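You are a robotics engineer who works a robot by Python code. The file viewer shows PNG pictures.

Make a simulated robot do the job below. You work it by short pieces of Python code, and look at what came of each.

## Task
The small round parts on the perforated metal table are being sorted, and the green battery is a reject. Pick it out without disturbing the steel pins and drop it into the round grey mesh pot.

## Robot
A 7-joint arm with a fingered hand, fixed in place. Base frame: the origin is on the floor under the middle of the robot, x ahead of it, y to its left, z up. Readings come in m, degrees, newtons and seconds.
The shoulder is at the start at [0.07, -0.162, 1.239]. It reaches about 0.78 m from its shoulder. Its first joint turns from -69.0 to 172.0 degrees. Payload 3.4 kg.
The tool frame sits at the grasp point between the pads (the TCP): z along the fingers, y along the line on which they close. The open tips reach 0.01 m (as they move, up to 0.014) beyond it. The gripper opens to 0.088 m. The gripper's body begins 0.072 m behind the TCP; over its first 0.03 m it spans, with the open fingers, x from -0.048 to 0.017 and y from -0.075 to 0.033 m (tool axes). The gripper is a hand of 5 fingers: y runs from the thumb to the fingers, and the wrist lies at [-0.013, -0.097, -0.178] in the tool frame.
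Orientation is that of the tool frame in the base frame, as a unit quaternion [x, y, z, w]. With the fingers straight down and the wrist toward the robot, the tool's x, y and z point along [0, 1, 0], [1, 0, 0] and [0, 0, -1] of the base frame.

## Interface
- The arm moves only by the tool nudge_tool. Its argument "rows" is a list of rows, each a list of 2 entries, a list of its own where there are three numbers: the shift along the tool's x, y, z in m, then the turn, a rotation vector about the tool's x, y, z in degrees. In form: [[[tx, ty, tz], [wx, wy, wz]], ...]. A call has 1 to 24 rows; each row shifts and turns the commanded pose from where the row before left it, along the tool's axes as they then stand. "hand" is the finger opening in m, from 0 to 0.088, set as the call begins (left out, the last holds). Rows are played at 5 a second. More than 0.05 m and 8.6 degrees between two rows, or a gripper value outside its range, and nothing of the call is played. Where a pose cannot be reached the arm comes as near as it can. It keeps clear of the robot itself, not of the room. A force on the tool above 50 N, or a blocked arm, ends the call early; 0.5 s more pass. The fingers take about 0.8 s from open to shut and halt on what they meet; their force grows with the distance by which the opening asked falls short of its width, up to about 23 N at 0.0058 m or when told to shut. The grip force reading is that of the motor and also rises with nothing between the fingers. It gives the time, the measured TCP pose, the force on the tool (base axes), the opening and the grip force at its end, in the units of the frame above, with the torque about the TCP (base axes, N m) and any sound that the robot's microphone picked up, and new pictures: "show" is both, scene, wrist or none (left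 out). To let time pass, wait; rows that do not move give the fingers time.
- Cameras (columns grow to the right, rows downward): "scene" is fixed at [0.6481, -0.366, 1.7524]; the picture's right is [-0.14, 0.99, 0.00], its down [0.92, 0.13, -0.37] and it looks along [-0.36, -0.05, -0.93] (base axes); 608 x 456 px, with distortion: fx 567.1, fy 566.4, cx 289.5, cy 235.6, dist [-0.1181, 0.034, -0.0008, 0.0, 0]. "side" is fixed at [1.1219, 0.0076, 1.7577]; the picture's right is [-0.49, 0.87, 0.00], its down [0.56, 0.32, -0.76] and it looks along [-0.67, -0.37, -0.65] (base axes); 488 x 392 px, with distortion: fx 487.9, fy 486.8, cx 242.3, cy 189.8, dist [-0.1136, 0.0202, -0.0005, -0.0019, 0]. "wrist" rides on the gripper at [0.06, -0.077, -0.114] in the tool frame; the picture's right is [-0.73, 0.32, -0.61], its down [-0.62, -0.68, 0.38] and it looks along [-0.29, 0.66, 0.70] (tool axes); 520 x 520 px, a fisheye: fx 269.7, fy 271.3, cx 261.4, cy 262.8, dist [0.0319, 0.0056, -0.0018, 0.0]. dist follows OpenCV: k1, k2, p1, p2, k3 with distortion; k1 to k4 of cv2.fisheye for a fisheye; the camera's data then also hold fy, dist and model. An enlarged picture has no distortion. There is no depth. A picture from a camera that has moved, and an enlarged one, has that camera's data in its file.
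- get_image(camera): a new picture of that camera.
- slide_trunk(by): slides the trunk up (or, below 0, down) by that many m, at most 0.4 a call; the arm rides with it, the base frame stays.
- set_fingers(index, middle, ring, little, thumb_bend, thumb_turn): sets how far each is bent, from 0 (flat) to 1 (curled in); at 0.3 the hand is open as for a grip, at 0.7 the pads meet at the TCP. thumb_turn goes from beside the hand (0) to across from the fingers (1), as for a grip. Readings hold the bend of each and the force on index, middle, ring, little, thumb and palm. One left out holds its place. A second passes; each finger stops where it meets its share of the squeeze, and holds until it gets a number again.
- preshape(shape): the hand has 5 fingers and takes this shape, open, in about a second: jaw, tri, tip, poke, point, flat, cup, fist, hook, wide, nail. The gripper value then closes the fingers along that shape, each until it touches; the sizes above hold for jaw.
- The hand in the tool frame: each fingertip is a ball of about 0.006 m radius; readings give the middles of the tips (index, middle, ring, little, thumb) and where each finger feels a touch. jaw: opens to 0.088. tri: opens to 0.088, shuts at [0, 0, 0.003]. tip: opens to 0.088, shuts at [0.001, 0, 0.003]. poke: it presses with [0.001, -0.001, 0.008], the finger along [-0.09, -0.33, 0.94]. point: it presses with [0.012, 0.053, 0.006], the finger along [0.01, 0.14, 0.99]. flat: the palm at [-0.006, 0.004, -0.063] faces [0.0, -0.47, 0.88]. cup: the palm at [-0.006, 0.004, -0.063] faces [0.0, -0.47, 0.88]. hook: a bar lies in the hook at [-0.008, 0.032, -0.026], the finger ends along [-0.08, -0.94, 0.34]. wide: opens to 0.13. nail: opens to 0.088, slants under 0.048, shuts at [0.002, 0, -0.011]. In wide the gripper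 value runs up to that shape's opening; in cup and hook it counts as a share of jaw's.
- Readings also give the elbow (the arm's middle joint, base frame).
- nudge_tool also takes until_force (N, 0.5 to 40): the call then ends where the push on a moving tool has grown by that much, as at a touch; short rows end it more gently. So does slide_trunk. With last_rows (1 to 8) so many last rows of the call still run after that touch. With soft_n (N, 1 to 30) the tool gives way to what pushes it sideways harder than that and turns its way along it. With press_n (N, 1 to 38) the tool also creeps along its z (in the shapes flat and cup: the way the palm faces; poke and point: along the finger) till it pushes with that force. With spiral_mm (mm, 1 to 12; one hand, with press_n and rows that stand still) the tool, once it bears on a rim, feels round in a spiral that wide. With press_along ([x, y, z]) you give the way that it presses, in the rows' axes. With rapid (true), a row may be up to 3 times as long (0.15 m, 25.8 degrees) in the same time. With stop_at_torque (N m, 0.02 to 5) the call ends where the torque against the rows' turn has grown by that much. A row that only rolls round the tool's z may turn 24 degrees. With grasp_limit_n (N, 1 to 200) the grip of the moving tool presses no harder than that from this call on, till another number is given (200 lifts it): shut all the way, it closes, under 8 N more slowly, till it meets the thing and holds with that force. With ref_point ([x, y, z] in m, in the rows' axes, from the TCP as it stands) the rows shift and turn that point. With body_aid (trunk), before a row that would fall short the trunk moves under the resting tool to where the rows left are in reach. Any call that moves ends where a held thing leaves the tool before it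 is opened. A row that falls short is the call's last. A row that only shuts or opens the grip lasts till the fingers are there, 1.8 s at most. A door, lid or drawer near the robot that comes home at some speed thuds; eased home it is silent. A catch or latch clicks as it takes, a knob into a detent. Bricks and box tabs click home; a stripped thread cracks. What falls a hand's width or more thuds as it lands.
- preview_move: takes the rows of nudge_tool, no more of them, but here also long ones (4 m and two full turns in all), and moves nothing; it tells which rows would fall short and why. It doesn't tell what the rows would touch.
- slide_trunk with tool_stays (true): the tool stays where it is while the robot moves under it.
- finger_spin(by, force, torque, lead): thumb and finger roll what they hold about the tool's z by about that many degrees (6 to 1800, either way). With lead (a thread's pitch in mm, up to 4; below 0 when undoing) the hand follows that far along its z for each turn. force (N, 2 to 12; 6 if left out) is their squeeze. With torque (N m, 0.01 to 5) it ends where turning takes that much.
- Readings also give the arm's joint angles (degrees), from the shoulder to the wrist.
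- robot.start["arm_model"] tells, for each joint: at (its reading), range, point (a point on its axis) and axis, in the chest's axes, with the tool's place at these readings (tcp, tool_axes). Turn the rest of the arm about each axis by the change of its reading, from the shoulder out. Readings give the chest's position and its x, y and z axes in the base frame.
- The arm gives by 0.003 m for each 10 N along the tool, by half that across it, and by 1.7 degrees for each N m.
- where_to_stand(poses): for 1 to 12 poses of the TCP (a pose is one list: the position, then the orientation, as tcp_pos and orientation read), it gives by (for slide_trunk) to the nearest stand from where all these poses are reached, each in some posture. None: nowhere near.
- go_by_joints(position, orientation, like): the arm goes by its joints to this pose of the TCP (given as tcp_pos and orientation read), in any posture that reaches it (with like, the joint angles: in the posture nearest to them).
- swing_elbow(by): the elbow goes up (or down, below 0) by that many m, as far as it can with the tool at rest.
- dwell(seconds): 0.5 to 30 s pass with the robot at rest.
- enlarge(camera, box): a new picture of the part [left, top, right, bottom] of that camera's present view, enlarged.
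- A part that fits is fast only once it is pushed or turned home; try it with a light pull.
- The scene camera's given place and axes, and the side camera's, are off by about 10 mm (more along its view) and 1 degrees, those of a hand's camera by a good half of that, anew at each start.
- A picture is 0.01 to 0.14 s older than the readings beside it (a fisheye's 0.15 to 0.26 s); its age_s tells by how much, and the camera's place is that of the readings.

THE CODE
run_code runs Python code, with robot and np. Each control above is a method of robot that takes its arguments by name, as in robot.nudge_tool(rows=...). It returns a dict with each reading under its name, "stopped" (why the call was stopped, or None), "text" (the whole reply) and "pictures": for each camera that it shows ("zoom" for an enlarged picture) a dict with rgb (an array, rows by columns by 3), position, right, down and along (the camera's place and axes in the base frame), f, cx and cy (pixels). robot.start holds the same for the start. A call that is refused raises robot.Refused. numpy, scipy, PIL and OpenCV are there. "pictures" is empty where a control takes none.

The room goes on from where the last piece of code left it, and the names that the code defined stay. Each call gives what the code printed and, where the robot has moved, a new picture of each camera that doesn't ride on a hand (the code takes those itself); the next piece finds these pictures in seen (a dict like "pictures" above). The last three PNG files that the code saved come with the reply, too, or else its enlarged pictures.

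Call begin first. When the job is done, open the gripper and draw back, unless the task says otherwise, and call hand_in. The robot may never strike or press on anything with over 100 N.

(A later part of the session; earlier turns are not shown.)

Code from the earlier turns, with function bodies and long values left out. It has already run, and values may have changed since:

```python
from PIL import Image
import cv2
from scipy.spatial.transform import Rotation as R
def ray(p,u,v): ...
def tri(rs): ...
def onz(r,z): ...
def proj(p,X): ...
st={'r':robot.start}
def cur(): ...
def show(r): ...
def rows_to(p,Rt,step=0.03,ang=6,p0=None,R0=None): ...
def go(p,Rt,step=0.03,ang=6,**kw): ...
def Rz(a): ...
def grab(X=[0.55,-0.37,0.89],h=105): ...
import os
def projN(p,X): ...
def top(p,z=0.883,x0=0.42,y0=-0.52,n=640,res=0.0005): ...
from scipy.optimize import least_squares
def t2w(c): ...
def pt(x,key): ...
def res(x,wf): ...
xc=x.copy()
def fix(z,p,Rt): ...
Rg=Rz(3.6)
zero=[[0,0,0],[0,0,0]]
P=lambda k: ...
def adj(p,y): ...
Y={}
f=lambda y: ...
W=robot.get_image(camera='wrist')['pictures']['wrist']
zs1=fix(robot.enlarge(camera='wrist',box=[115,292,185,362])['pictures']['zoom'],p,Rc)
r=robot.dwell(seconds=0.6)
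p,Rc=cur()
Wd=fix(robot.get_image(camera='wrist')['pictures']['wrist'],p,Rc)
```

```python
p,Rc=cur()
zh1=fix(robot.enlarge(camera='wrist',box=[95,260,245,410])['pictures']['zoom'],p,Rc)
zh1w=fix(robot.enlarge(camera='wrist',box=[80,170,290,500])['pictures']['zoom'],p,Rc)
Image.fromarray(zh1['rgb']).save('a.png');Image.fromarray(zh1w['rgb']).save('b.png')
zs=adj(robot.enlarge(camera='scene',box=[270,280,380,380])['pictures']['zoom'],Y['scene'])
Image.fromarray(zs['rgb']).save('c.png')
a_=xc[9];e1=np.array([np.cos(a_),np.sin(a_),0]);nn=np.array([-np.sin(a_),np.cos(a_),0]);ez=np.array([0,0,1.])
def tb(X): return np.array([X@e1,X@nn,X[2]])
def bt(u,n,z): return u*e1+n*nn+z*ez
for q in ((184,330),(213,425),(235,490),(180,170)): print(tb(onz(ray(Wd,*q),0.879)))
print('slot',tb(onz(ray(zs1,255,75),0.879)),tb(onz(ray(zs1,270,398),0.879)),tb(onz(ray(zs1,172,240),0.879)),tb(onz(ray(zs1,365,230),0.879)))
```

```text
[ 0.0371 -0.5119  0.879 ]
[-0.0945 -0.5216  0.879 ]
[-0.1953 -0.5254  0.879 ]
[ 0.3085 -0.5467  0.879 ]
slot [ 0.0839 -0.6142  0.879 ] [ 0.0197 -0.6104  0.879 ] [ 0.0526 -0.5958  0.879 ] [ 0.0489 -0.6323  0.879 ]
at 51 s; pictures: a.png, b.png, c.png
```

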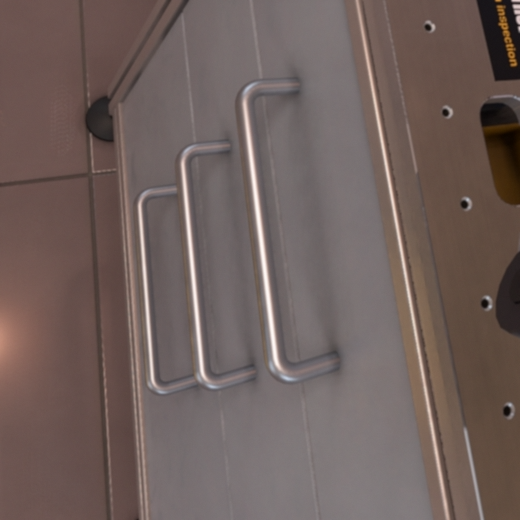

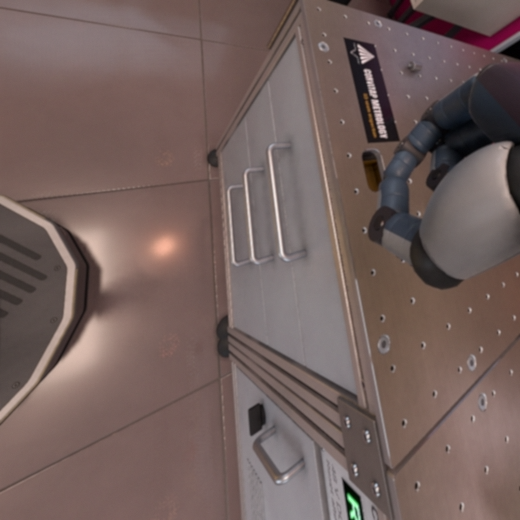

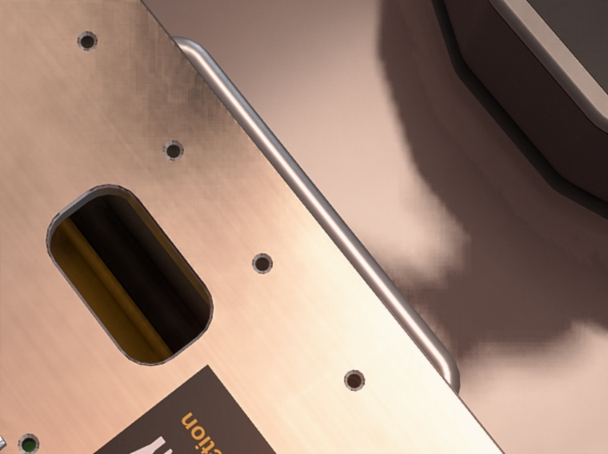

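```python
for n_,a,b in (('hiU',(247,92),(452,375)),('loU',(282,374),(191,46))):
    X,e=tri([ray(zh1,*a),ray(zs,*b)]);print(n_,X,tb(X),e)
hz=X[2]
for q in ((298,86),(338,360)): print('foot',tb(onz(ray(zh1,*q),hz)))
for q in ((250,150),(268,320)): print('bar',tb(onz(ray(zh1,*q),hz)))
for q in ((140,0),(505,453)): print('edge',tb(onz(ray(zs,*q),0.879)))
def onn(r,n):
    o,d=r;return o+d*(n-o@nn)/(d@nn)
nf=tb(onz(ray(zh1,298,86),hz))[1]
for q in ((255,30),(312,450),(185,30),(225,460),(345,20),(425,490)): print('line',tb(onn(ray(zh1,*q),nf)))
for q in ((300,40),(350,392)): print('corner',tb(onn(ray(zh1w,*q),nf)))
o,d=ray(zs1,238,316);print('battery dist by diam',zs1['f']*0.0145/47)
for z in (0.80,0.75,0.70,0.65): print(z,tb(onz((o,d),z)),np.linalg.norm(onz((o,d),z)-o),(onz((o,d),z)-o)@zs1['along'], tb(onz(ray(zs,29,443),z)))
print(tb(np.array([0.07,-0.162,1.239])))
```

```text
hiU [ 0.464  -0.2726  0.7371] [ 0.138  -0.5202  0.7371] [0.0007484420134380071, 0.0007484420134381558]
loU [ 0.3418 -0.3928  0.7381] [-0.0334 -0.5196  0.7381] [0.0022743486387117717, 0.002274348638711593]
foot [ 0.1392 -0.5542  0.7381]
foot [-0.0376 -0.5543  0.7381]
bar [ 0.0986 -0.5177  0.7381]
bar [-0.0043 -0.5163  0.7381]
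edge [-0.0241 -0.5501  0.879 ]
edge [ 0.1778 -0.5494  0.879 ]
line [ 0.2069 -0.5542  0.6713]
line [-0.0897 -0.5542  0.6756]
line [ 0.2813 -0.5542  0.4828]
line [-0.1035 -0.5542  0.4746]
line [ 0.1534 -0.5542  0.8233]
line [-0.1037 -0.5542  0.8236]
corner [ 0.2882 -0.5542  0.8399]
corner [-0.2016 -0.5542  0.8103]
battery dist by diam 0.4819553191489362
0.8 [ 0.0453 -0.6281  0.8   ] 0.4315836005757327 0.37657275163930365 [ 0.0665 -0.6715  0.8   ]
0.75 [ 0.0511 -0.642   0.75  ] 0.4837995400020376 0.4221331018541039 [ 0.0596 -0.6692  0.75  ]
0.7 [ 0.0569 -0.6559  0.7   ] 0.5360154794283426 0.46769345206890417 [ 0.0527 -0.667   0.7   ]
0.65 [ 0.0627 -0.6698  0.65  ] 0.5882314188546474 0.5132538022837043 [ 0.0457 -0.6648  0.65  ]
[-0.0642 -0.1644  1.239 ]
at 51 s; pictures: none, as the robot has not moved
```

```python
def Rh(t,yaw=0):
    t=np.radians(t);y=-np.cos(t)*nn+np.sin(t)*ez;z=-np.sin(t)*nn-np.cos(t)*ez
    return R.from_euler('z',yaw,degrees=True)*R.from_matrix(np.stack([np.cross(y,z),y,z],1))
def pose(p,Rt): return list(map(float,p))+list(map(float,Rt.as_quat()))
for t in (12,20,30):
  for u in (0.02,0.06,0.11):
    for pull in (0.15,0.2,0.24):
        w=robot.where_to_stand(poses=[pose(bt(u,-0.519+d,0.738),Rh(t)) for d in (0,pull/2,pull)]+[pose(bt(u,-0.49,0.80),Rh(t))])
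        print(t,u,pull,w['text'].replace('\n',' | ')[:150])
print(w.keys())
```

```text
12 0.02 0.15 by: 0.0
12 0.02 0.2 by: 0.0
12 0.02 0.24 by: 0.1
12 0.06 0.15 by: 0.0
12 0.06 0.2 by: 0.0
12 0.06 0.24 by: 0.0
12 0.11 0.15 by: 0.0
12 0.11 0.2 by: 0.0
12 0.11 0.24 by: 0.0
20 0.02 0.15 by: 0.0
20 0.02 0.2 by: 0.0
20 0.02 0.24 by: 0.0
20 0.06 0.15 by: 0.0
20 0.06 0.2 by: 0.0
20 0.06 0.24 by: 0.0
20 0.11 0.15 by: 0.0
20 0.11 0.2 by: 0.1
20 0.11 0.24 by: 0.1
30 0.02 0.15 by: 0.0
30 0.02 0.2 by: 0.0
30 0.02 0.24 by: 0.0
30 0.06 0.15 by: 0.0
30 0.06 0.2 by: 0.0
30 0.06 0.24 by: 0.0
30 0.11 0.15 by: 0.0
30 0.11 0.2 by: None
30 0.11 0.24 by: None
dict_keys(['stopped', 'text', 'by', 'pictures'])
at 51 s; pictures: scene, side
```

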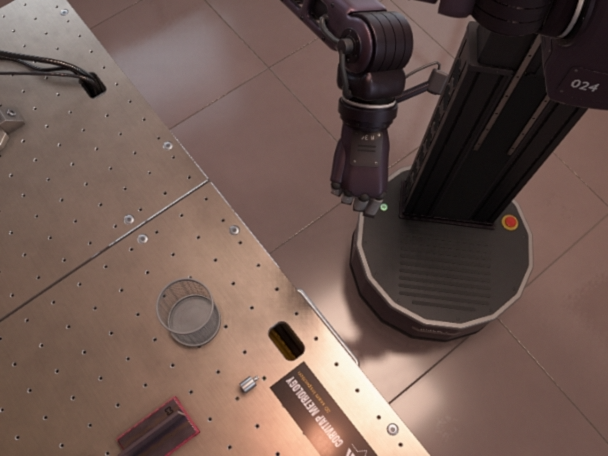

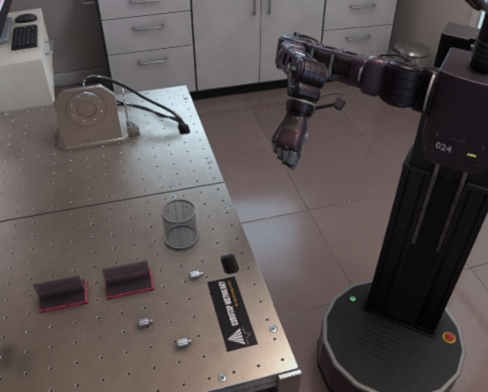

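```python
AM=robot.start['arm_model']
def fk(q,chest):
    pts=np.array(AM['point'],float);ax=np.array(AM['axis'],float);tcp=np.array(AM['tcp'],float);ta=np.array(AM['tool_axes'],float)
    dq=np.radians(np.array(q)-AM['at'])
    for i in range(7):
        Q=R.from_rotvec(ax[i]/np.linalg.norm(ax[i])*dq[i]);c=pts[i].copy()
        if i<6:
            pts[i+1:]=Q.apply(pts[i+1:]-c)+c;ax[i+1:]=Q.apply(ax[i+1:])
        tcp=Q.apply(tcp-c)+c;ta=Q.apply(ta)
    return pts+chest,tcp+chest,ta
def links(r):
    pts,tcp,_=fk(r['joint angles'],np.array(r['chest position']))
    print('  links(u,n,z) elbow',tb(pts[3]),'j5',tb(pts[4]),'j6',tb(pts[5]),'j7',tb(pts[6]),'tcp',tb(np.array(r['tcp_pos'])),'q',r['joint angles'])
def chain(L,step=0.05,ang=8):
    p0,R0_=cur();rows=[]
    for p,Rt in L:
        rows+=rows_to(p,Rt,step,ang,p0=p0,R0=R0_);p0,R0_=np.array(p),Rt
    return rows
Rt=Rh(22)
L=[(bt(0.05,-0.47,0.95),Rt),(bt(0.05,-0.49,0.81),Rt),(bt(0.05,-0.519,0.738),Rt),(bt(0.05,-0.27,0.738),Rt)]
rows=chain(L);print(len(rows));print(robot.preview_move(rows=rows)['text'])
links(st['r'])
```

```text
17
would fall short: row 1, 2, 3, 4, 5, 6, 7, 8, 9, 10, 13, 14, 15, 16, 17 (row 1: joint 4 at its end (1 is at the shoulder); short by 0.021 m and 7.0 degrees; another posture of the arm reaches the last pose; with body_aid the robot looks for a place from which the rows are in reach)
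fingertips at the last pose, as now bent (base frame): [[0.227, -0.151, 0.748], [0.207, -0.146, 0.781], [0.194, -0.153, 0.786], [0.185, -0.159, 0.789], [0.22, -0.147, 0.746]]
  links(u,n,z) elbow [-0.3222 -0.3378  1.2158] j5 [-0.2458 -0.3752  1.2392] j6 [-0.0739 -0.396   1.2786] j7 [-0.0493 -0.418   1.2347] tcp [ 0.0057 -0.4513  1.0995] q [105.9, 107.2, -89.6, 143.9, 78.9, -72.3, 35.4]
at 51 s; pictures: scene, side
```

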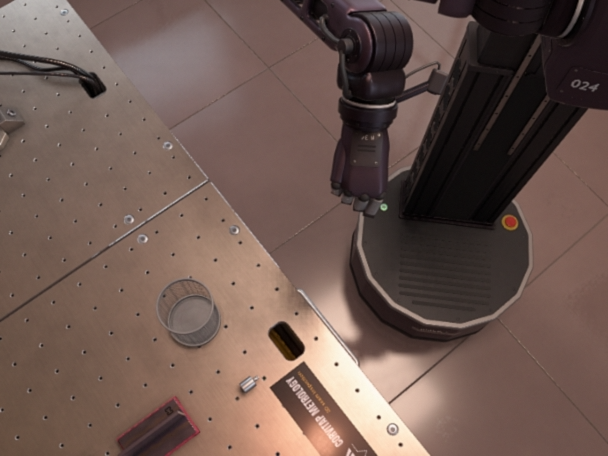

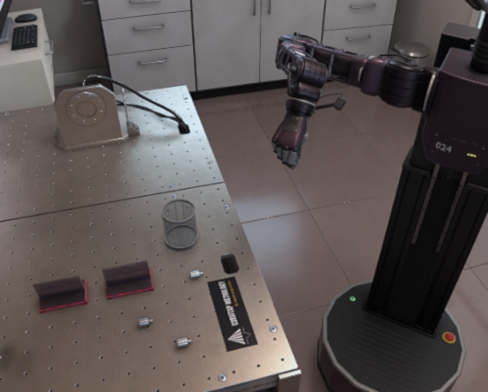

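```python
lo,hi=np.array(AM['range']).T
PT=np.array(AM['point'],float);AX=np.array(AM['axis'],float);AX/=np.linalg.norm(AX,axis=1)[:,None]
def rod(a,t):
    K=np.array([[0,-a[2],a[1]],[a[2],0,-a[0]],[-a[1],a[0],0]]);return np.eye(3)+np.sin(t)*K+(1-np.cos(t))*K@K
def fk2(q,cz):
    dq=np.radians(np.array(q)-AM['at']);M=np.eye(3);t=np.array([0,-0.003,cz]);P_=[]
    for i in range(7):
        P_.append(M@PT[i]+t)
        Q=rod(AX[i],dq[i]);t=t+M@(PT[i]-Q@PT[i]);M=M@Q
    return np.array(P_),M@np.array(AM['tcp'])+t,M@np.array(AM['tool_axes']).T
def ik(p,Rt,cz,q0,w=0.0,qref=None):
    Mt=Rt.as_matrix()
    def f(q):
        _,t,M=fk2(q,cz);e=np.r_[(t-p)*100,(M-Mt).ravel()*20]
        return np.r_[e,w*(q-qref)] if qref is not None else e
    s=least_squares(f,np.clip(q0,lo+.1,hi-.1),bounds=(lo,hi),max_nfev=60)
    return s.x,np.linalg.norm(s.fun[:12])
rng=np.random.default_rng(0)
def sols(p,Rt,cz,N=25):
    out=[]
    for k in range(N):
        q,e=ik(p,Rt,cz,lo+(hi-lo)*rng.random(7))
        if e<0.15: out.append((np.min(np.minimum(q-lo,hi-q)),q))
    out.sort(key=lambda a:-a[0]);return out
import time;t0=time.time()
for cz in (1.236,1.33,1.42):
    for d in (-0.519,-0.40,-0.28):
        o=sols(bt(0.05,d,0.738),Rt,cz,16)
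        print(cz,d,len(o))
        for m,q in o[:4]:
            P_,_,_=fk2(q,cz);print('    ',round(m),q.round(0),'elbow',tb(P_[3]).round(2),'j6',tb(P_[5]).round(2))
print(time.time()-t0)
```

```text
1.236 -0.519 7
     6 [  6.  46. -53.  94. -27. -75. 114.] elbow [-0.18 -0.34  1.01] j6 [ 0.04 -0.36  0.87]
     5 [  9.  48. -59.  94. 155.  76. -63.] elbow [-0.18 -0.35  1.02] j6 [ 0.04 -0.36  0.87]
     1 [  1. -22.  44.  94. -21. -20.   5.] elbow [ 0.02 -0.11  0.94] j6 [ 0.04 -0.36  0.87]
     1 [  59.  -22.  135.   94.   44.  -49. -125.] elbow [ 0.18 -0.26  1.07] j6 [ 0.04 -0.36  0.87]
1.236 -0.4 10
     27 [-28.   4.  -7. 106. -60. -52.  81.] elbow [-0.16 -0.09  0.95] j6 [ 0.04 -0.24  0.87]
     19 [-26.  14. -17. 106. -57. -62.  89.] elbow [-0.19 -0.14  0.95] j6 [ 0.04 -0.24  0.87]
     12 [ -28.  -11.    8.  106.  118.   36. -111.] elbow [-0.11 -0.04  0.95] j6 [ 0.04 -0.24  0.87]
     2 [ -26.  -21.   18.  106.  120.   26. -122.] elbow [-0.06 -0.02  0.96] j6 [ 0.04 -0.24  0.87]
1.236 -0.28 6
     5 [-33.  13. -35. 107. -70. -76. 101.] elbow [-0.2  -0.1   0.97] j6 [ 0.04 -0.12  0.87]
     1 [-30.  16. -39. 107. -68. -80. 103.] elbow [-0.21 -0.12  0.96] j6 [ 0.04 -0.12  0.87]
     0 [-44. -23.  -0. 107.  87.  33. -87.] elbow [-0.11  0.04  1.01] j6 [ 0.04 -0.12  0.87]
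     0 [-30.  16. -39. 107. 112.  81. -77.] elbow [-0.21 -0.12  0.96] j6 [ 0.04 -0.12  0.87]
1.33 -0.519 10
     38 [ -4.  16. -13.  64. -61. -43. 106.] elbow [-0.12 -0.23  1.03] j6 [ 0.04 -0.36  0.87]
     31 [ -5.   8.   1.  64. -69. -34. 100.] elbow [-0.09 -0.2   1.02] j6 [ 0.04 -0.36  0.87]
     24 [  4.  30. -45.  64. -43. -57. 121.] elbow [-0.13 -0.29  1.05] j6 [ 0.04 -0.36  0.87]
     19 [ -2.  -4.  24.  64.  96.  20. -88.] elbow [-0.05 -0.17  1.02] j6 [ 0.04 -0.36  0.87]
1.33 -0.4 9
     29 [-18.   9. -17.  78. -70. -52. 109.] elbow [-0.14 -0.15  1.03] j6 [ 0.04 -0.24  0.87]
     28 [-18.  11. -19.  78. -69. -53. 110.] elbow [-0.15 -0.15  1.03] j6 [ 0.04 -0.24  0.87]
     16 [-20.  -7.   7.  78. -87. -33. 103.] elbow [-0.09 -0.09  1.03] j6 [ 0.04 -0.24  0.87]
     15 [-12.  21. -38.  78. -56. -66. 117.] elbow [-0.16 -0.21  1.04] j6 [ 0.04 -0.24  0.87]
1.33 -0.28 6
     14 [-31.  -9.  -9.  79. -97. -48. 118.] elbow [-0.12 -0.04  1.05] j6 [ 0.04 -0.12  0.87]
     12 [-31. -11.  -5.  79.  79.  45. -62.] elbow [-0.11 -0.03  1.06] j6 [ 0.04 -0.12  0.87]
     7 [-32. -16.   0.  79.  73.  40. -60.] elbow [-0.1  -0.01  1.06] j6 [ 0.04 -0.12  0.87]
     1 [-17.  16. -50.  79. -63. -80. 124.] elbow [-0.16 -0.16  1.04] j6 [ 0.04 -0.12  0.87]
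1.42 -0.519 0
1.42 -0.4 9
     23 [  2.   3. -21.  26. -94. -49. 149.] elbow [-0.04 -0.19  1.11] j6 [ 0.04 -0.24  0.87]
     22 [   1.   -0.   -7.   26. -109.  -46.  150.] elbow [-0.04 -0.19  1.11] j6 [ 0.04 -0.24  0.87]
     21 [  6.   8. -53.  26. -64. -57. 151.] elbow [-0.04 -0.21  1.11] j6 [ 0.04 -0.24  0.87]
     17 [   2.   -6.   20.   26. -139.  -40.  155.] elbow [-0.02 -0.18  1.11] j6 [ 0.04 -0.24  0.87]
1.42 -0.28 9
     18 [ -9.  -5. -23.  31. -99. -60. 150.] elbow [-0.05 -0.12  1.11] j6 [ 0.04 -0.12  0.87]
     16 [ -10.   -7.  -13.   31. -109.  -57.  151.] elbow [-0.05 -0.12  1.11] j6 [ 0.04 -0.12  0.87]
     8 [ -1.   3. -69.  31. 126.  73. -27.] elbow [-0.05 -0.16  1.11] j6 [ 0.04 -0.12  0.87]
     7 [  -9.  -16.   21.   31. -148.  -49.  158.] elbow [-0.03 -0.1   1.12] j6 [ 0.04 -0.12  0.87]
10.03160810470581
at 51 s; pictures: none, as the robot has not moved
```

```python
qref=np.array([-4,16,-13,64,-61,-43,106.])
q_now=np.array(st['r']['joint angles'])
for z in (0.98,1.02):
    q,e=ik(bt(0.05,-0.45,z),Rt,1.44,qref,0.002,qref);print(z,q.round(1),e)
    for s_ in np.linspace(0,1,9):
        P_,t,M=fk2(q_now+(q-q_now)*s_,1.44);print('   ',tb(P_[3]).round(2),tb(P_[5]).round(2),tb(t).round(2),t.round(2))
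```

```text
0.98 [-21.8  20.  -13.5 111.5 -45.1 -65.8  80.7] 0.00110809678546748
    [-0.32 -0.34  1.42] [-0.07 -0.4   1.49] [ 0.01 -0.45  1.31] [ 0.32 -0.31  1.31]
    [-0.29 -0.38  1.45] [-0.03 -0.41  1.48] [ 0.04 -0.5   1.31] [ 0.38 -0.33  1.31]
    [-0.24 -0.42  1.44] [ 0.02 -0.42  1.45] [ 0.1  -0.53  1.29] [ 0.44 -0.31  1.29]
    [-0.2  -0.44  1.4 ] [ 0.06 -0.42  1.41] [ 0.15 -0.53  1.27] [ 0.49 -0.27  1.27]
    [-0.17 -0.44  1.34] [ 0.09 -0.41  1.36] [ 0.2  -0.53  1.23] [ 0.51 -0.23  1.23]
    [-0.15 -0.41  1.27] [ 0.11 -0.4   1.3 ] [ 0.22 -0.52  1.18] [ 0.52 -0.21  1.18]
    [-0.15 -0.35  1.21] [ 0.11 -0.37  1.23] [ 0.2  -0.51  1.12] [ 0.5  -0.22  1.12]
    [-0.17 -0.27  1.17] [ 0.08 -0.34  1.17] [ 0.15 -0.49  1.05] [ 0.45 -0.24  1.05]
    [-0.19 -0.18  1.16] [ 0.04 -0.29  1.11] [ 0.05 -0.45  0.98] [ 0.35 -0.28  0.98]
1.02 [-22.2  22.3 -13.1 120.6 -41.1 -72.2  75.4] 0.0012529684100931904
    [-0.32 -0.34  1.42] [-0.07 -0.4   1.49] [ 0.01 -0.45  1.31] [ 0.32 -0.31  1.31]
    [-0.29 -0.38  1.45] [-0.03 -0.41  1.48] [ 0.04 -0.49  1.31] [ 0.37 -0.32  1.31]
    [-0.24 -0.42  1.44] [ 0.02 -0.41  1.45] [ 0.09 -0.51  1.29] [ 0.43 -0.3   1.29]
    [-0.2  -0.44  1.4 ] [ 0.06 -0.41  1.41] [ 0.15 -0.52  1.27] [ 0.47 -0.27  1.27]
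    [-0.17 -0.44  1.34] [ 0.09 -0.4   1.36] [ 0.19 -0.51  1.23] [ 0.49 -0.23  1.23]
    [-0.16 -0.41  1.27] [ 0.1  -0.38  1.31] [ 0.21 -0.5   1.19] [ 0.5  -0.2   1.19]
    [-0.16 -0.35  1.21] [ 0.1  -0.36  1.26] [ 0.2  -0.49  1.14] [ 0.48 -0.21  1.14]
    [-0.18 -0.28  1.17] [ 0.08 -0.33  1.2 ] [ 0.14 -0.48  1.08] [ 0.44 -0.24  1.08]
    [-0.2  -0.19  1.16] [ 0.04 -0.29  1.15] [ 0.05 -0.45  1.02] [ 0.35 -0.28  1.02]
at 51 s; pictures: none, as the robot has not moved
```

```python
r=robot.slide_trunk(by=0.2);st['r']=r;print(r['stopped'],r['tcp_pos'],r['chest position'])
q,e=ik(bt(0.05,-0.45,1.0),Rt,r['chest position'][2],qref,0.002,qref)
r=robot.go_by_joints(position=bt(0.05,-0.45,1.0).tolist(),orientation=Rt.as_quat().tolist(),like=q.tolist());st['r']=r;print(r['text']);links(r)
r=robot.preshape(shape='jaw');st['r']=r
r=robot.nudge_tool(rows=[zero]*3,hand=0.034,grasp_limit_n=200);st['r']=r;print(r['fingertips'])
r=robot.slide_trunk(by=1.33-r['chest position'][2]);st['r']=r;links(r)
L=[(bt(0.05,-0.49,0.81),Rt),(bt(0.05,-0.519,0.738),Rt),(bt(0.05,-0.27,0.738),Rt)]
rows=chain(L,step=0.025);print(len(rows));print(robot.preview_move(rows=rows)['text'])
r=robot.dwell(seconds=0.5);st['r']=r
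p,Rc=cur()
Wd=fix(robot.get_image(camera='wrist')['pictures']['wrist'],p,Rc)
Image.fromarray(Wd['rgb']).resize((1040,1040),Image.LANCZOS).save('b.png')
```

```text
None [0.321, -0.3171, 1.2976] [0.0, -0.0034, 1.4373]
clock: 58.1
tcp_pos: [0.3529, -0.284, 1.0006]
orientation: [0.909, 0.372, 0.071, 0.174]
ft_force: [-0.4, 0.7, 0.2]
wrist_torque: [0.02, 0.01, 0.0]
opening: 0.0003
grasp_force: 5.3
shape: nail
bend: [0.76, 1.0, 1.0, 1.0, 0.54, 1.0]
finger forces: [0.0, 0.1, 0.0, 0.1, 0.0, 0.1]
fingertips: [[0.0036, 0.0025, -0.0104], [-0.007, -0.0023, -0.048], [-0.0223, -0.0041, -0.0539], [-0.0311, -0.0054, -0.058], [0.0022, -0.0054, -0.0119]]
joint angles: [-22.4, 19.1, -11.4, 117.3, -42.9, -68.3, 74.8]
elbow: [-0.0161, -0.2563, 1.1508]
trunk travel left (down, up): [-0.922, 0.018]
chest position: [0.0007, -0.0018, 1.4357]
chest axes: [[1.0, 0.0, 0.0003], [0.0, 1.0, 0.0015], [-0.0003, -0.0015, 1.0]]
  links(u,n,z) elbow [-0.1913 -0.1722  1.154 ] j5 [-0.1188 -0.2151  1.1274] j6 [ 0.0403 -0.2937  1.13  ] j7 [ 0.0402 -0.3407  1.1015] tcp [ 0.051  -0.4501  1.0006] q [-22.4, 19.1, -11.4, 117.3, -42.9, -68.3, 74.8]
[[0.0044, 0.0223, 0.003], [-0.0085, 0.0219, 0.0025], [-0.0236, 0.0241, 0.0003], [-0.0359, 0.0247, -0.0099], [0.0, -0.0233, 0.0015]]
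  links(u,n,z) elbow [-0.192  -0.1697  1.0477] j5 [-0.1196 -0.2127  1.0212] j6 [ 0.0393 -0.2919  1.0241] j7 [ 0.0392 -0.3389  0.9957] tcp [ 0.0496 -0.4491  0.8938] q [-22.4, 18.8, -11.3, 117.3, -43.1, -68.1, 74.7]
18
every row is in reach
fingertips at the last pose, as now bent (base frame): [[0.246, -0.17, 0.743], [0.236, -0.18, 0.743], [0.226, -0.189, 0.747], [0.215, -0.196, 0.756], [0.212, -0.142, 0.727]]
at 64 s; pictures: scene, side, b.png
```

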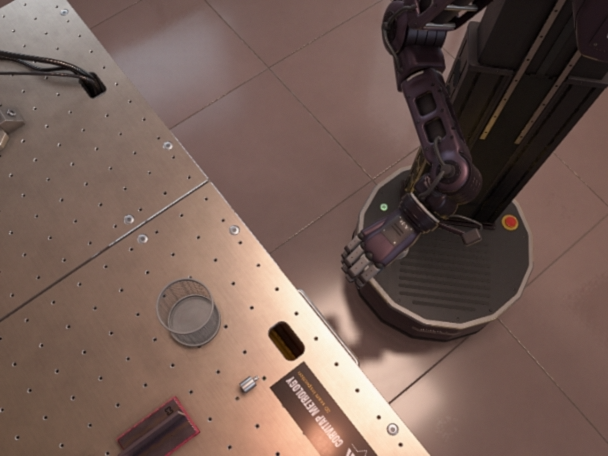

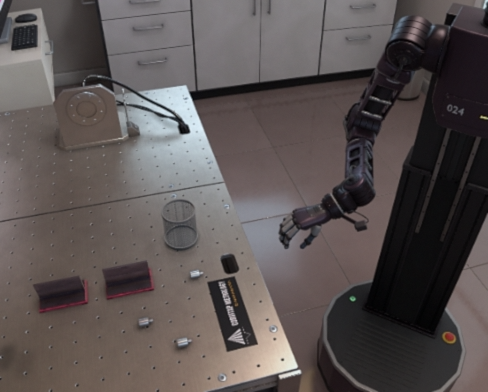

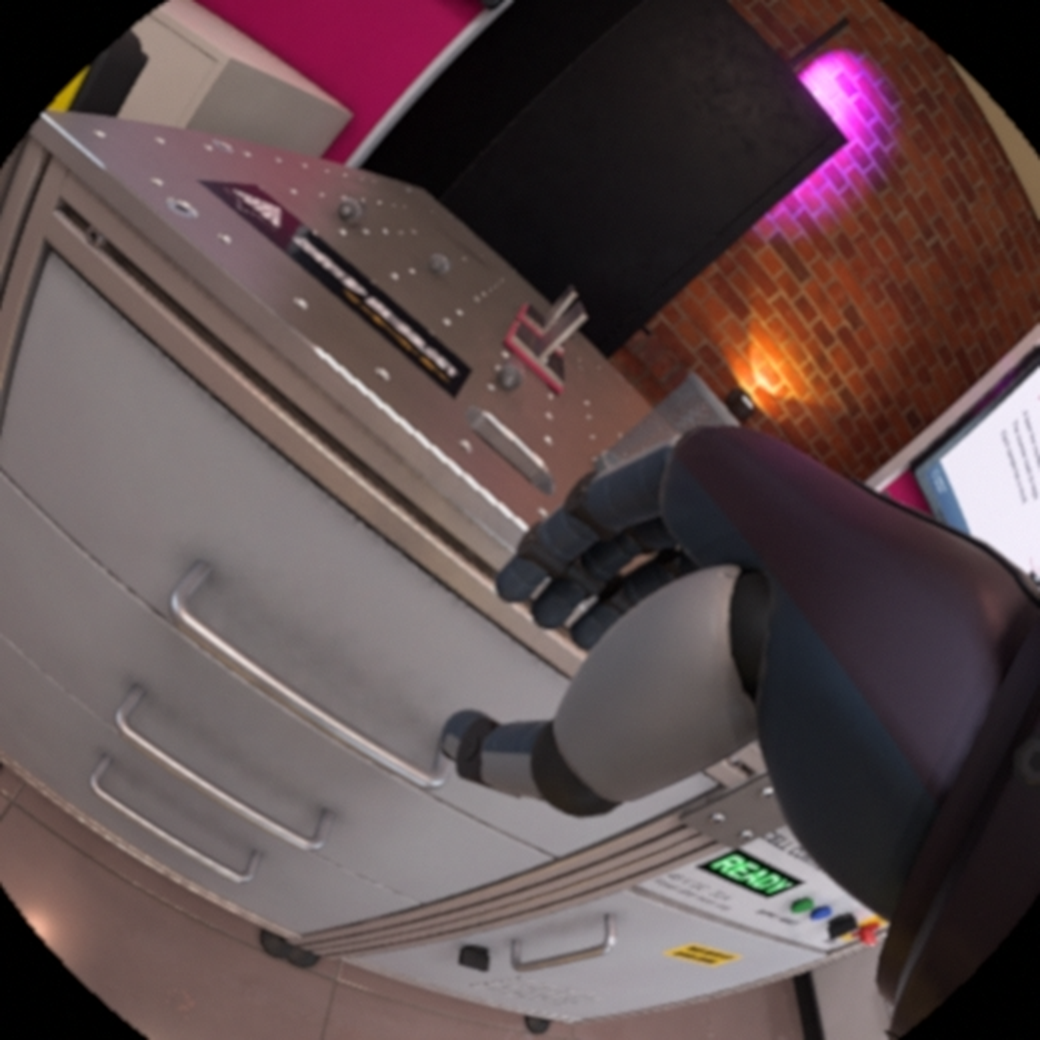

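```python
for n_,a,b,c in (('hiU',(247,92),(452,375),(178/2,606/2)),('loU',(282,374),(191,46),(433/2,781/2))):
    X,e=tri([ray(zh1,*a),ray(zs,*b),ray(Wd,*c)]);print(n_,tb(X),e)
for n_,a,c in (('foothi',(298,86),(203/2,567/2)),):
    X,e=tri([ray(zh1,*a),ray(Wd,*c)]);print(n_,tb(X),e)
for q in ((50,250),(360,522),(560,668),(100,570),(555,857)): print(tb(onn(ray(Wd,q[0]/2,q[1]/2),-0.554)))
r=go(bt(0.06,-0.495,0.79),Rt,step=0.015,until_force=5);links(r);print(r['stopped'])
r=robot.dwell(seconds=0.5);st['r']=r
p,Rc=cur()
zh2=fix(robot.enlarge(camera='wrist',box=[90,190,350,450])['pictures']['zoom'],p,Rc)
im=zh2['rgb'].copy()
cv2.line(im,tuple(int(x) for x in proj(zh2,bt(-0.033,-0.519,0.738))),tuple(int(x) for x in proj(zh2,bt(0.138,-0.519,0.738))),(255,0,0),1)
Image.fromarray(im).resize((1040,1040)).save('a.png')
```

```text
hiU [ 0.1386 -0.52    0.7344] [0.0015423859698108894, 0.0007067626178592417, 0.001062870553765203]
loU [-0.0334 -0.5199  0.732 ] [0.003449714073122031, 0.0022038405615629527, 0.0018736703771583556]
foothi [ 0.1443 -0.5607  0.7222] [0.00017319630352709257, 0.00017319630352705565]
[ 0.3069 -0.554   0.8232]
[ 0.0914 -0.554   0.8233]
[-0.038  -0.554   0.8268]
[ 0.2028 -0.554   0.6613]
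[-0.1993 -0.554   0.6659]
  links(u,n,z) elbow [-0.1432 -0.2002  1.0322] j5 [-0.0893 -0.245   0.9785] j6 [ 0.0496 -0.3388  0.9199] j7 [ 0.0493 -0.386   0.8919] tcp [ 0.0612 -0.4964  0.7908] q [-11.2, 16.4, -12.1, 85.0, -51.4, -51.7, 90.7]
None
at 69 s; pictures: scene, side, a.png
```

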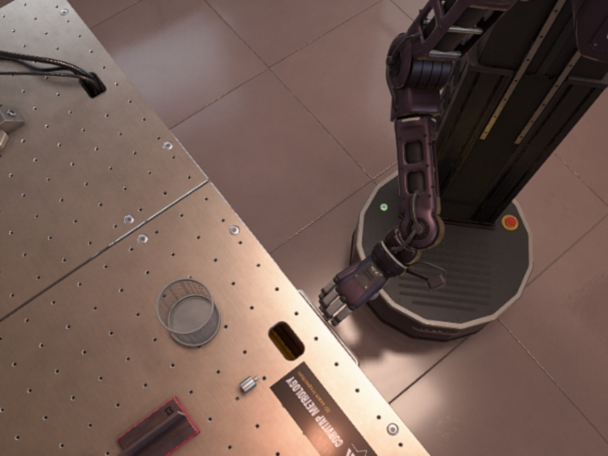

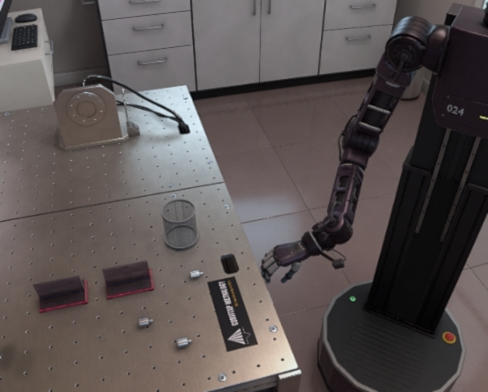

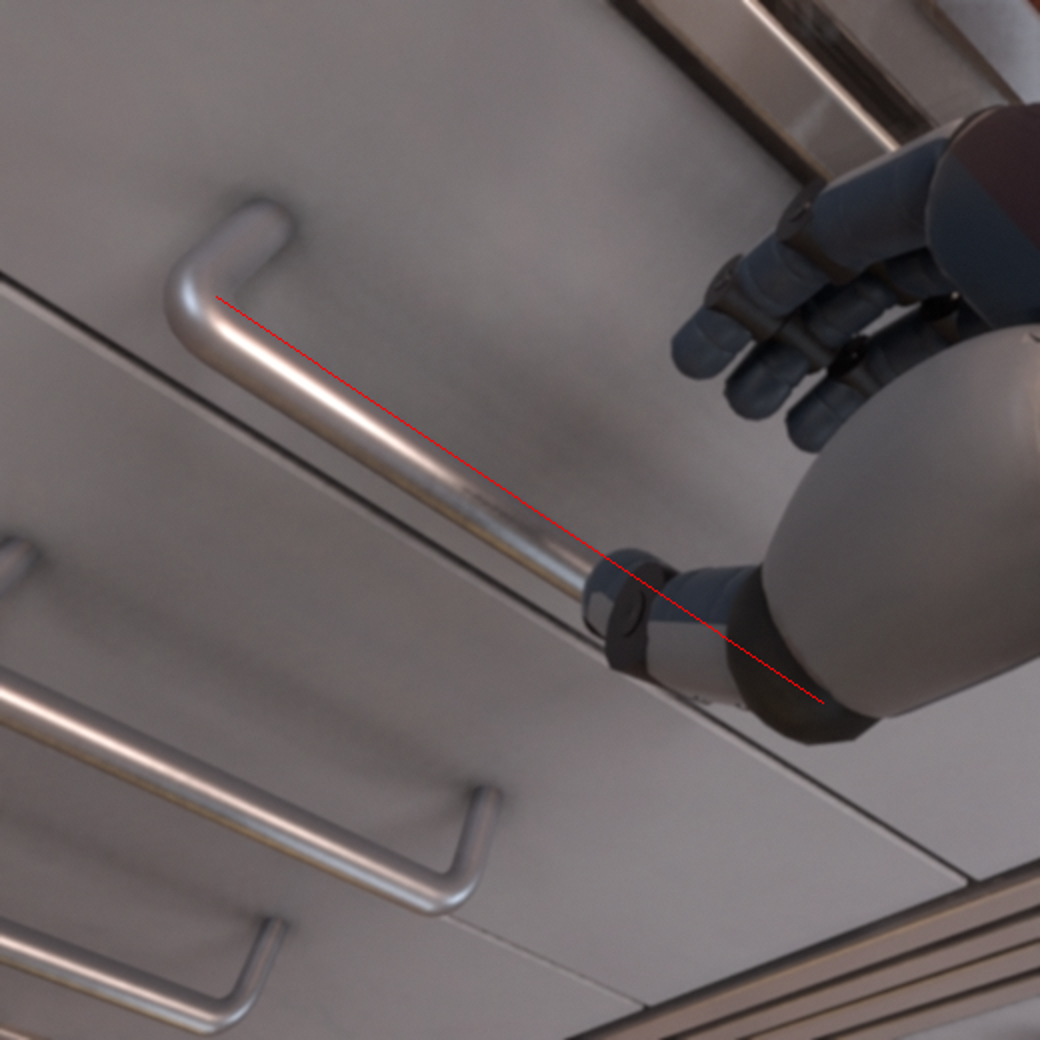

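```python
obsb=[(zh2,(125,172)),(zh2,(200,224)),(zh2,(280,277)),(Wd,(125,332)),(Wd,(175,366)),(zh1,(252,150)),(zh1,(270,320)),(zs,(250,113)),(zs,(400,300))]
def f(y):
    out=[]
    for z,q in obsb:
        o,d=ray(z,*q);m=np.cross(d,e1);m/=np.linalg.norm(m)
        out.append((bt(0.05,*y)-o)@m*(0.3 if z is zs else 1))
    return np.array(out)
s=least_squares(f,[-0.52,0.73]);print(s.x,s.fun)
hn,hz=s.x
print('foot',tb(onz(ray(zh2,132,112),hz)), 'dia',np.linalg.norm(bt(0.11,hn,hz)-zh2['position'])*30/zh2['f'])
```

```text
[-0.5197  0.7311] [-0.0005  0.0004  0.0006  0.0001  0.0004 -0.0015  0.      0.0011  0.0011]
foot [ 0.1439 -0.5517  0.7311] dia 0.013909843770607755
at 69 s; pictures: none, as the robot has not moved
```

```python
zt=Rt.apply([0,0,1]);H=bt(0.06,hn,hz)
r=go(H-0.03*zt,Rt,step=0.01,hand=0.025,until_force=5);links(r);print(r['stopped'],r['fingertips'])
r=go(H+0.007*zt,Rt,step=0.004,until_force=4);links(r);print(r['text'])
p,Rc=cur();print('bar in tool',Rc.inv().apply(H-p))
Image.fromarray(robot.enlarge(camera='wrist',box=[170,220,350,400])['pictures']['zoom']['rgb']).save('a.png')
Image.fromarray(robot.enlarge(camera='scene',box=[270,270,390,380])['pictures']['zoom']['rgb']).save('b.png')
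```

```text
links(u,n,z) elbow [-0.1244 -0.2106  1.0293] j5 [-0.079  -0.254   0.9673] j6 [ 0.0479 -0.3496  0.888 ] j7 [ 0.0477 -0.3968  0.8599] tcp [ 0.0597 -0.5075  0.7597] q [-7.2, 15.3, -12.3, 73.3, -56.7, -46.4, 98.3]
None [[0.0045, 0.019, 0.0026], [-0.0094, 0.0189, 0.0032], [-0.0222, 0.019, 0.0004], [-0.0358, 0.0207, -0.0091], [0.0, -0.0186, 0.0021]]
  links(u,n,z) elbow [-0.0957 -0.23    1.0286] j5 [-0.0621 -0.27    0.9575] j6 [ 0.0468 -0.3638  0.8532] j7 [ 0.0468 -0.4109  0.825 ] tcp [ 0.0589 -0.5207  0.7251] q [-0.6, 14.3, -13.7, 56.9, -65.2, -40.9, 110.8]
clock: 73.6
tcp_pos: [0.4082, -0.3286, 0.7251]
orientation: [0.908, 0.373, 0.074, 0.176]
ft_force: [-1.2, 1.5, 1.0]
wrist_torque: [-0.07, -0.09, 0.03]
opening: 0.0248
grasp_force: 0.1
shape: jaw
bend: [0.59, 0.6, 0.59, 0.59, 0.59, 1.0]
finger forces: [0.0, 2.0, 0.0, 0.0, 0.0, 0.0]
fingertips: [[0.0045, 0.019, 0.0026], [-0.0088, 0.0176, 0.0033], [-0.0222, 0.019, 0.0004], [-0.0358, 0.0207, -0.0091], [0.0, -0.0186, 0.0021]]
touch: [-, [-0.0088, 0.0467, -0.0252], -, -, -]
joint angles: [-0.6, 14.3, -13.7, 56.9, -65.2, -40.9, 110.8]
elbow: [0.0927, -0.2314, 1.0267]
joints allow a turn about the tool's z of: [100.0, -180.0]
trunk travel left (down, up): [-0.816, 0.124]
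chest position: [-0.0014, -0.0016, 1.3295]
chest axes: [[1.0, 0.0, 0.0005], [0.0, 1.0, 0.0012], [-0.0005, -0.0012, 1.0]]
bar in tool [ 0.0011  0.0013 -0.0059]
at 74 s; pictures: scene, side, a.png, b.png
```

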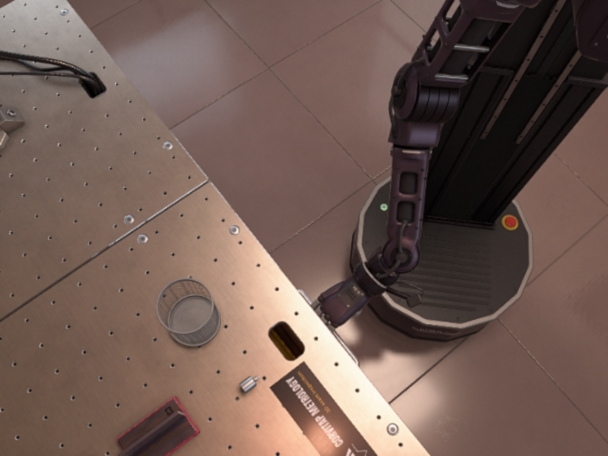

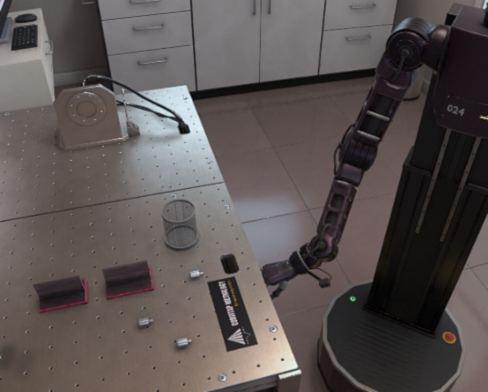

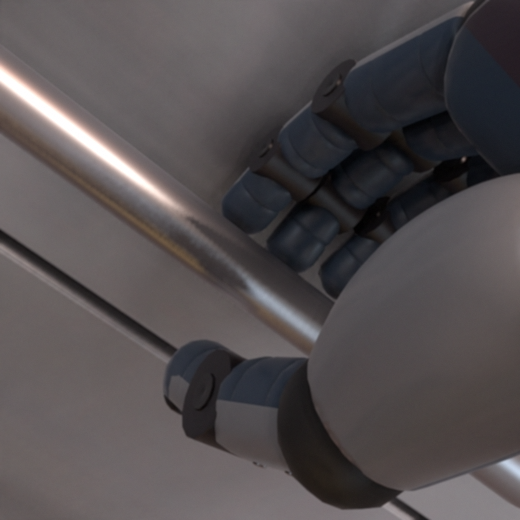

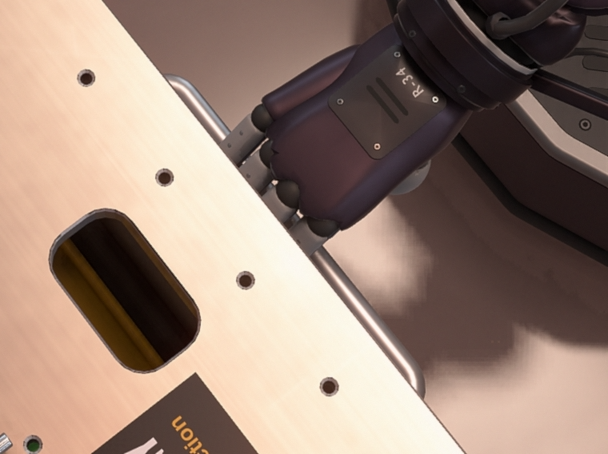

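```python
r=robot.nudge_tool(rows=[zero]*6,hand=0.0,grasp_limit_n=20);st['r']=r;print(r['text'])
p,Rc=cur();Hclosed=p.copy()
r=go(p+0.02*nn,Rc,step=0.002,until_force=15);print(r['text']);links(r)
print('F',tb(np.array(r['ft_force'])))
Image.fromarray(robot.enlarge(camera='wrist',box=[140,170,380,410])['pictures']['zoom']['rgb']).save('a.png')
Image.fromarray(robot.enlarge(camera='scene',box=[270,270,390,380])['pictures']['zoom']['rgb']).save('b.png')
```

```text
clock: 76.0
tcp_pos: [0.4114, -0.3308, 0.722]
orientation: [0.907, 0.376, 0.071, 0.175]
ft_force: [0.2, -2.2, -0.7]
mean force: [0.66, -0.9, 0.22]
wrist_torque: [-0.17, 0.1, 0.1]
opening: 0.0018
grasp_force: 20.3
shape: jaw
bend: [0.71, 0.71, 0.7, 0.69, 0.68, 1.0]
finger forces: [9.3, 2.5, 2.5, 5.4, 18.0, 0.0]
fingertips: [[0.0065, 0.0042, 0.0029], [-0.0092, 0.0031, 0.0012], [-0.0227, 0.0064, -0.0004], [-0.0364, 0.0094, -0.0097], [0.0002, -0.0073, 0.0024]]
touch: [[0.0059, 0.0042, -0.0042], [-0.009, 0.0028, -0.0035], [-0.0229, 0.0039, -0.0031], [-0.0361, 0.006, -0.0091], [0.001, -0.0057, -0.0056]]
joint angles: [-0.2, 14.3, -13.8, 56.2, -65.4, -40.7, 110.8]
elbow: [0.097, -0.2297, 1.0265]
joints allow a turn about the tool's z of: [100.0, -180.0]
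trunk travel left (down, up): [-0.816, 0.124]
chest position: [0.0006, -0.0038, 1.3301]
chest axes: [[1.0, -0.0001, -0.0006], [0.0001, 1.0, 0.0023], [0.0006, -0.0023, 1.0]]
clock: 78.6
tcp_pos: [0.3963, -0.3162, 0.7228]
orientation: [0.907, 0.376, 0.072, 0.175]
ft_force: [1.2, -2.7, 0.1]
wrist_torque: [-0.16, 0.14, 0.19]
opening: 0.0018
grasp_force: 19.6
shape: jaw
bend: [0.71, 0.71, 0.7, 0.69, 0.68, 1.0]
finger forces: [9.3, 2.6, 2.4, 6.9, 18.0, 0.0]
fingertips: [[0.0065, 0.0042, 0.0029], [-0.0092, 0.0031, 0.0012], [-0.0227, 0.0069, 0.0], [-0.0364, 0.0094, -0.0097], [0.0001, -0.0057, 0.0003]]
touch: [[0.0064, 0.005, -0.0046], [-0.0088, 0.0031, -0.0022], [-0.0225, 0.0036, -0.0028], [-0.0363, 0.006, -0.0083], [0.0013, -0.0062, -0.0055]]
joint angles: [-3.1, 13.4, -13.9, 59.8, -65.9, -42.6, 110.2]
elbow: [0.0831, -0.2291, 1.0275]
joints allow a turn about the tool's z of: [250.0, -350.0]
trunk travel left (down, up): [-0.816, 0.124]
chest position: [0.0007, -0.0041, 1.3301]
chest axes: [[1.0, 0.0, -0.0006], [0.0, 1.0, 0.0025], [0.0006, -0.0025, 1.0]]
  links(u,n,z) elbow [-0.102  -0.2205  1.0274] j5 [-0.0663 -0.2588  0.9563] j6 [ 0.0462 -0.3491  0.8529] j7 [ 0.0462 -0.3963  0.8246] tcp [ 0.0592 -0.5035  0.7228] q [-3.1, 13.4, -13.9, 59.8, -65.9, -42.6, 110.2]
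F [-1.0467 -2.763   0.1   ]
at 80 s; pictures: scene, side, a.png, b.png
```

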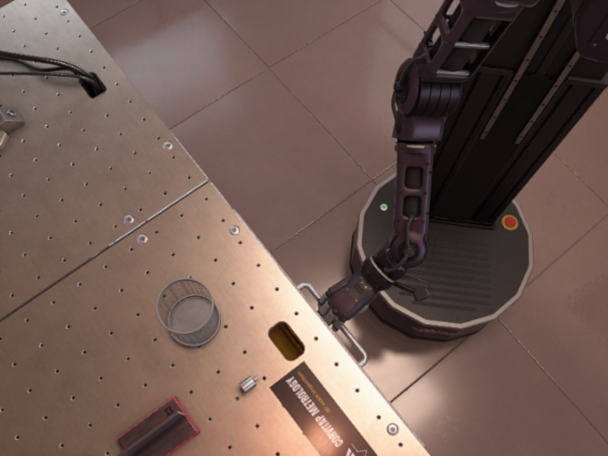

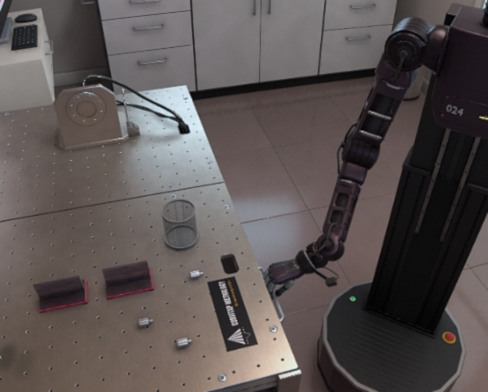

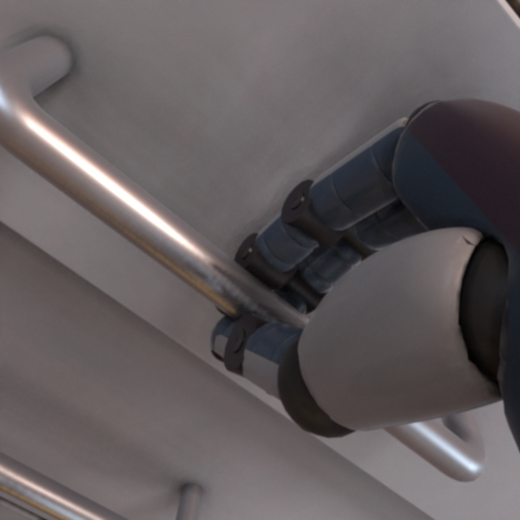

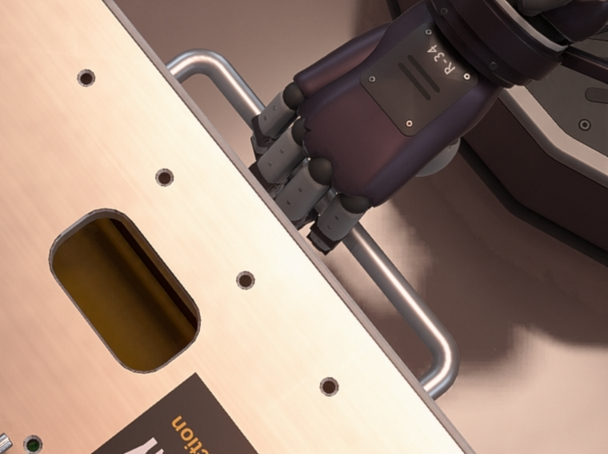

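```python
def slide(d,n=22,**kw):
    p,Rc=cur()
    w=np.sin(np.linspace(0,np.pi,n+2)[1:-1])**0.5;w/=w.sum()
    v=Rc.inv().apply(nn)
    r=robot.nudge_tool(rows=[[(v*d*x).tolist(),[0,0,0]] for x in w],**kw);st['r']=r
    print(r['stopped'],'F',tb(np.array(r['ft_force'])),'fing',r['finger forces'],r['text'].split('\n')[-1]);links(r);return r
r=slide(0.08,until_force=12)
if r['stopped'] is None and abs(tb(np.array(r['ft_force']))[0])<8:
    r=slide(0.08,until_force=12)
Image.fromarray(robot.enlarge(camera='scene',box=[210,170,470,430])['pictures']['zoom']['rgb']).save('b.png')
```

```text
None F [-2.7466 -2.206   0.7   ] fing [8.9, 2.1, 1.8, 8.7, 18.1, 0.0] chest axes: [[1.0, -0.0001, -0.0003], [0.0001, 1.0, 0.0024], [0.0003, -0.0024, 1.0]]
  links(u,n,z) elbow [-0.127  -0.1746  1.0268] j5 [-0.0828 -0.2017  0.9554] j6 [ 0.0456 -0.2683  0.8524] j7 [ 0.0457 -0.3154  0.8241] tcp [ 0.0587 -0.4235  0.7221] q [-12.2, 11.1, -19.7, 69.7, -68.4, -51.5, 112.4]
None F [-2.3898 -2.8406 -0.4   ] fing [9.0, 2.2, 1.7, 8.6, 18.0, 0.1] chest axes: [[1.0, 0.0, 0.0], [0.0, 1.0, 0.002], [0.0, -0.002, 1.0]]
  links(u,n,z) elbow [-0.1385 -0.131   1.0302] j5 [-0.0905 -0.1454  0.9575] j6 [ 0.0451 -0.1893  0.8516] j7 [ 0.0452 -0.2364  0.8234] tcp [ 0.0587 -0.3459  0.7236] q [-19.2, 7.3, -24.7, 73.9, -74.6, -58.6, 116.3]
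at 94 s; pictures: scene, side, b.png
```

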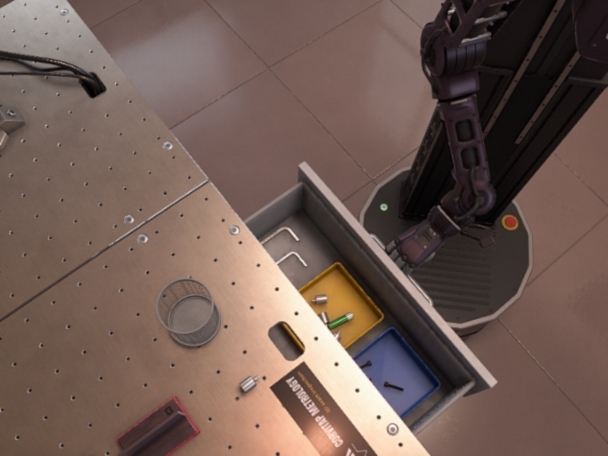

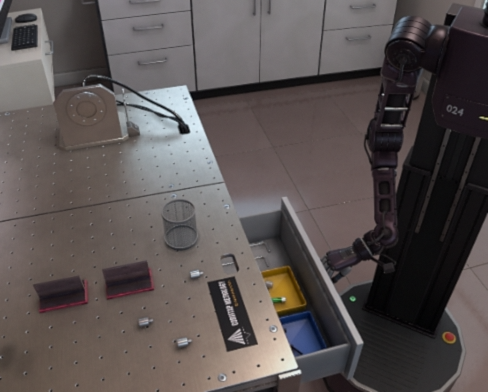

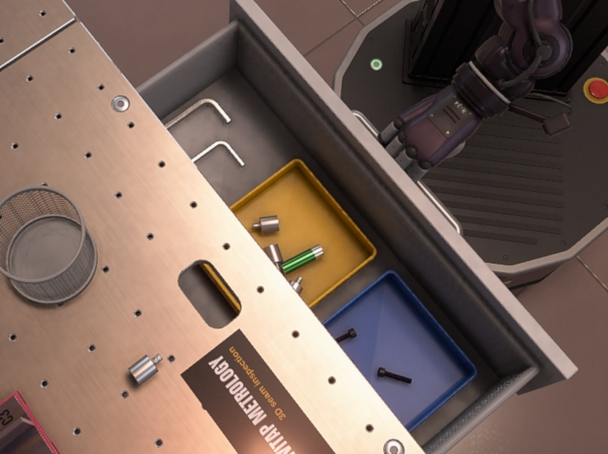

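```python
p,Rc=cur()
print(robot.preview_move(rows=rows_to(p+0.07*nn,Rc,step=0.01))['text'])
r=slide(0.062,n=20,until_force=8)
r=robot.dwell(seconds=1);st['r']=r
zsa=adj(robot.enlarge(camera='scene',box=[305,245,405,335])['pictures']['zoom'],Y['scene'])
zsb=adj(robot.enlarge(camera='side',box=[255,255,335,325])['pictures']['zoom'],Y['side'])
Image.fromarray(zsa['rgb']).save('a.png');Image.fromarray(zsb['rgb']).save('b.png')
```

```text
every row is in reach
fingertips at the last pose, as now bent (base frame): [[0.242, -0.151, 0.723], [0.23, -0.161, 0.724], [0.222, -0.172, 0.727], [0.211, -0.18, 0.738], [0.231, -0.147, 0.72]]
None F [-0.8321 -3.2569 -4.6   ] fing [9.1, 1.3, 2.2, 6.1, 17.6, 0.0] chest axes: [[1.0, 0.0, -0.0002], [0.0, 1.0, 0.0019], [0.0002, -0.0019, 1.0]]
  links(u,n,z) elbow [-0.1388 -0.0977  1.0361] j5 [-0.0911 -0.1013  0.962 ] j6 [ 0.0451 -0.1269  0.8509] j7 [ 0.0452 -0.174   0.8227] tcp [ 0.0591 -0.2826  0.7224] q [-23.6, 3.3, -28.4, 73.3, -80.9, -63.4, 120.8]
at 105 s; pictures: scene, side, a.png, b.png
```

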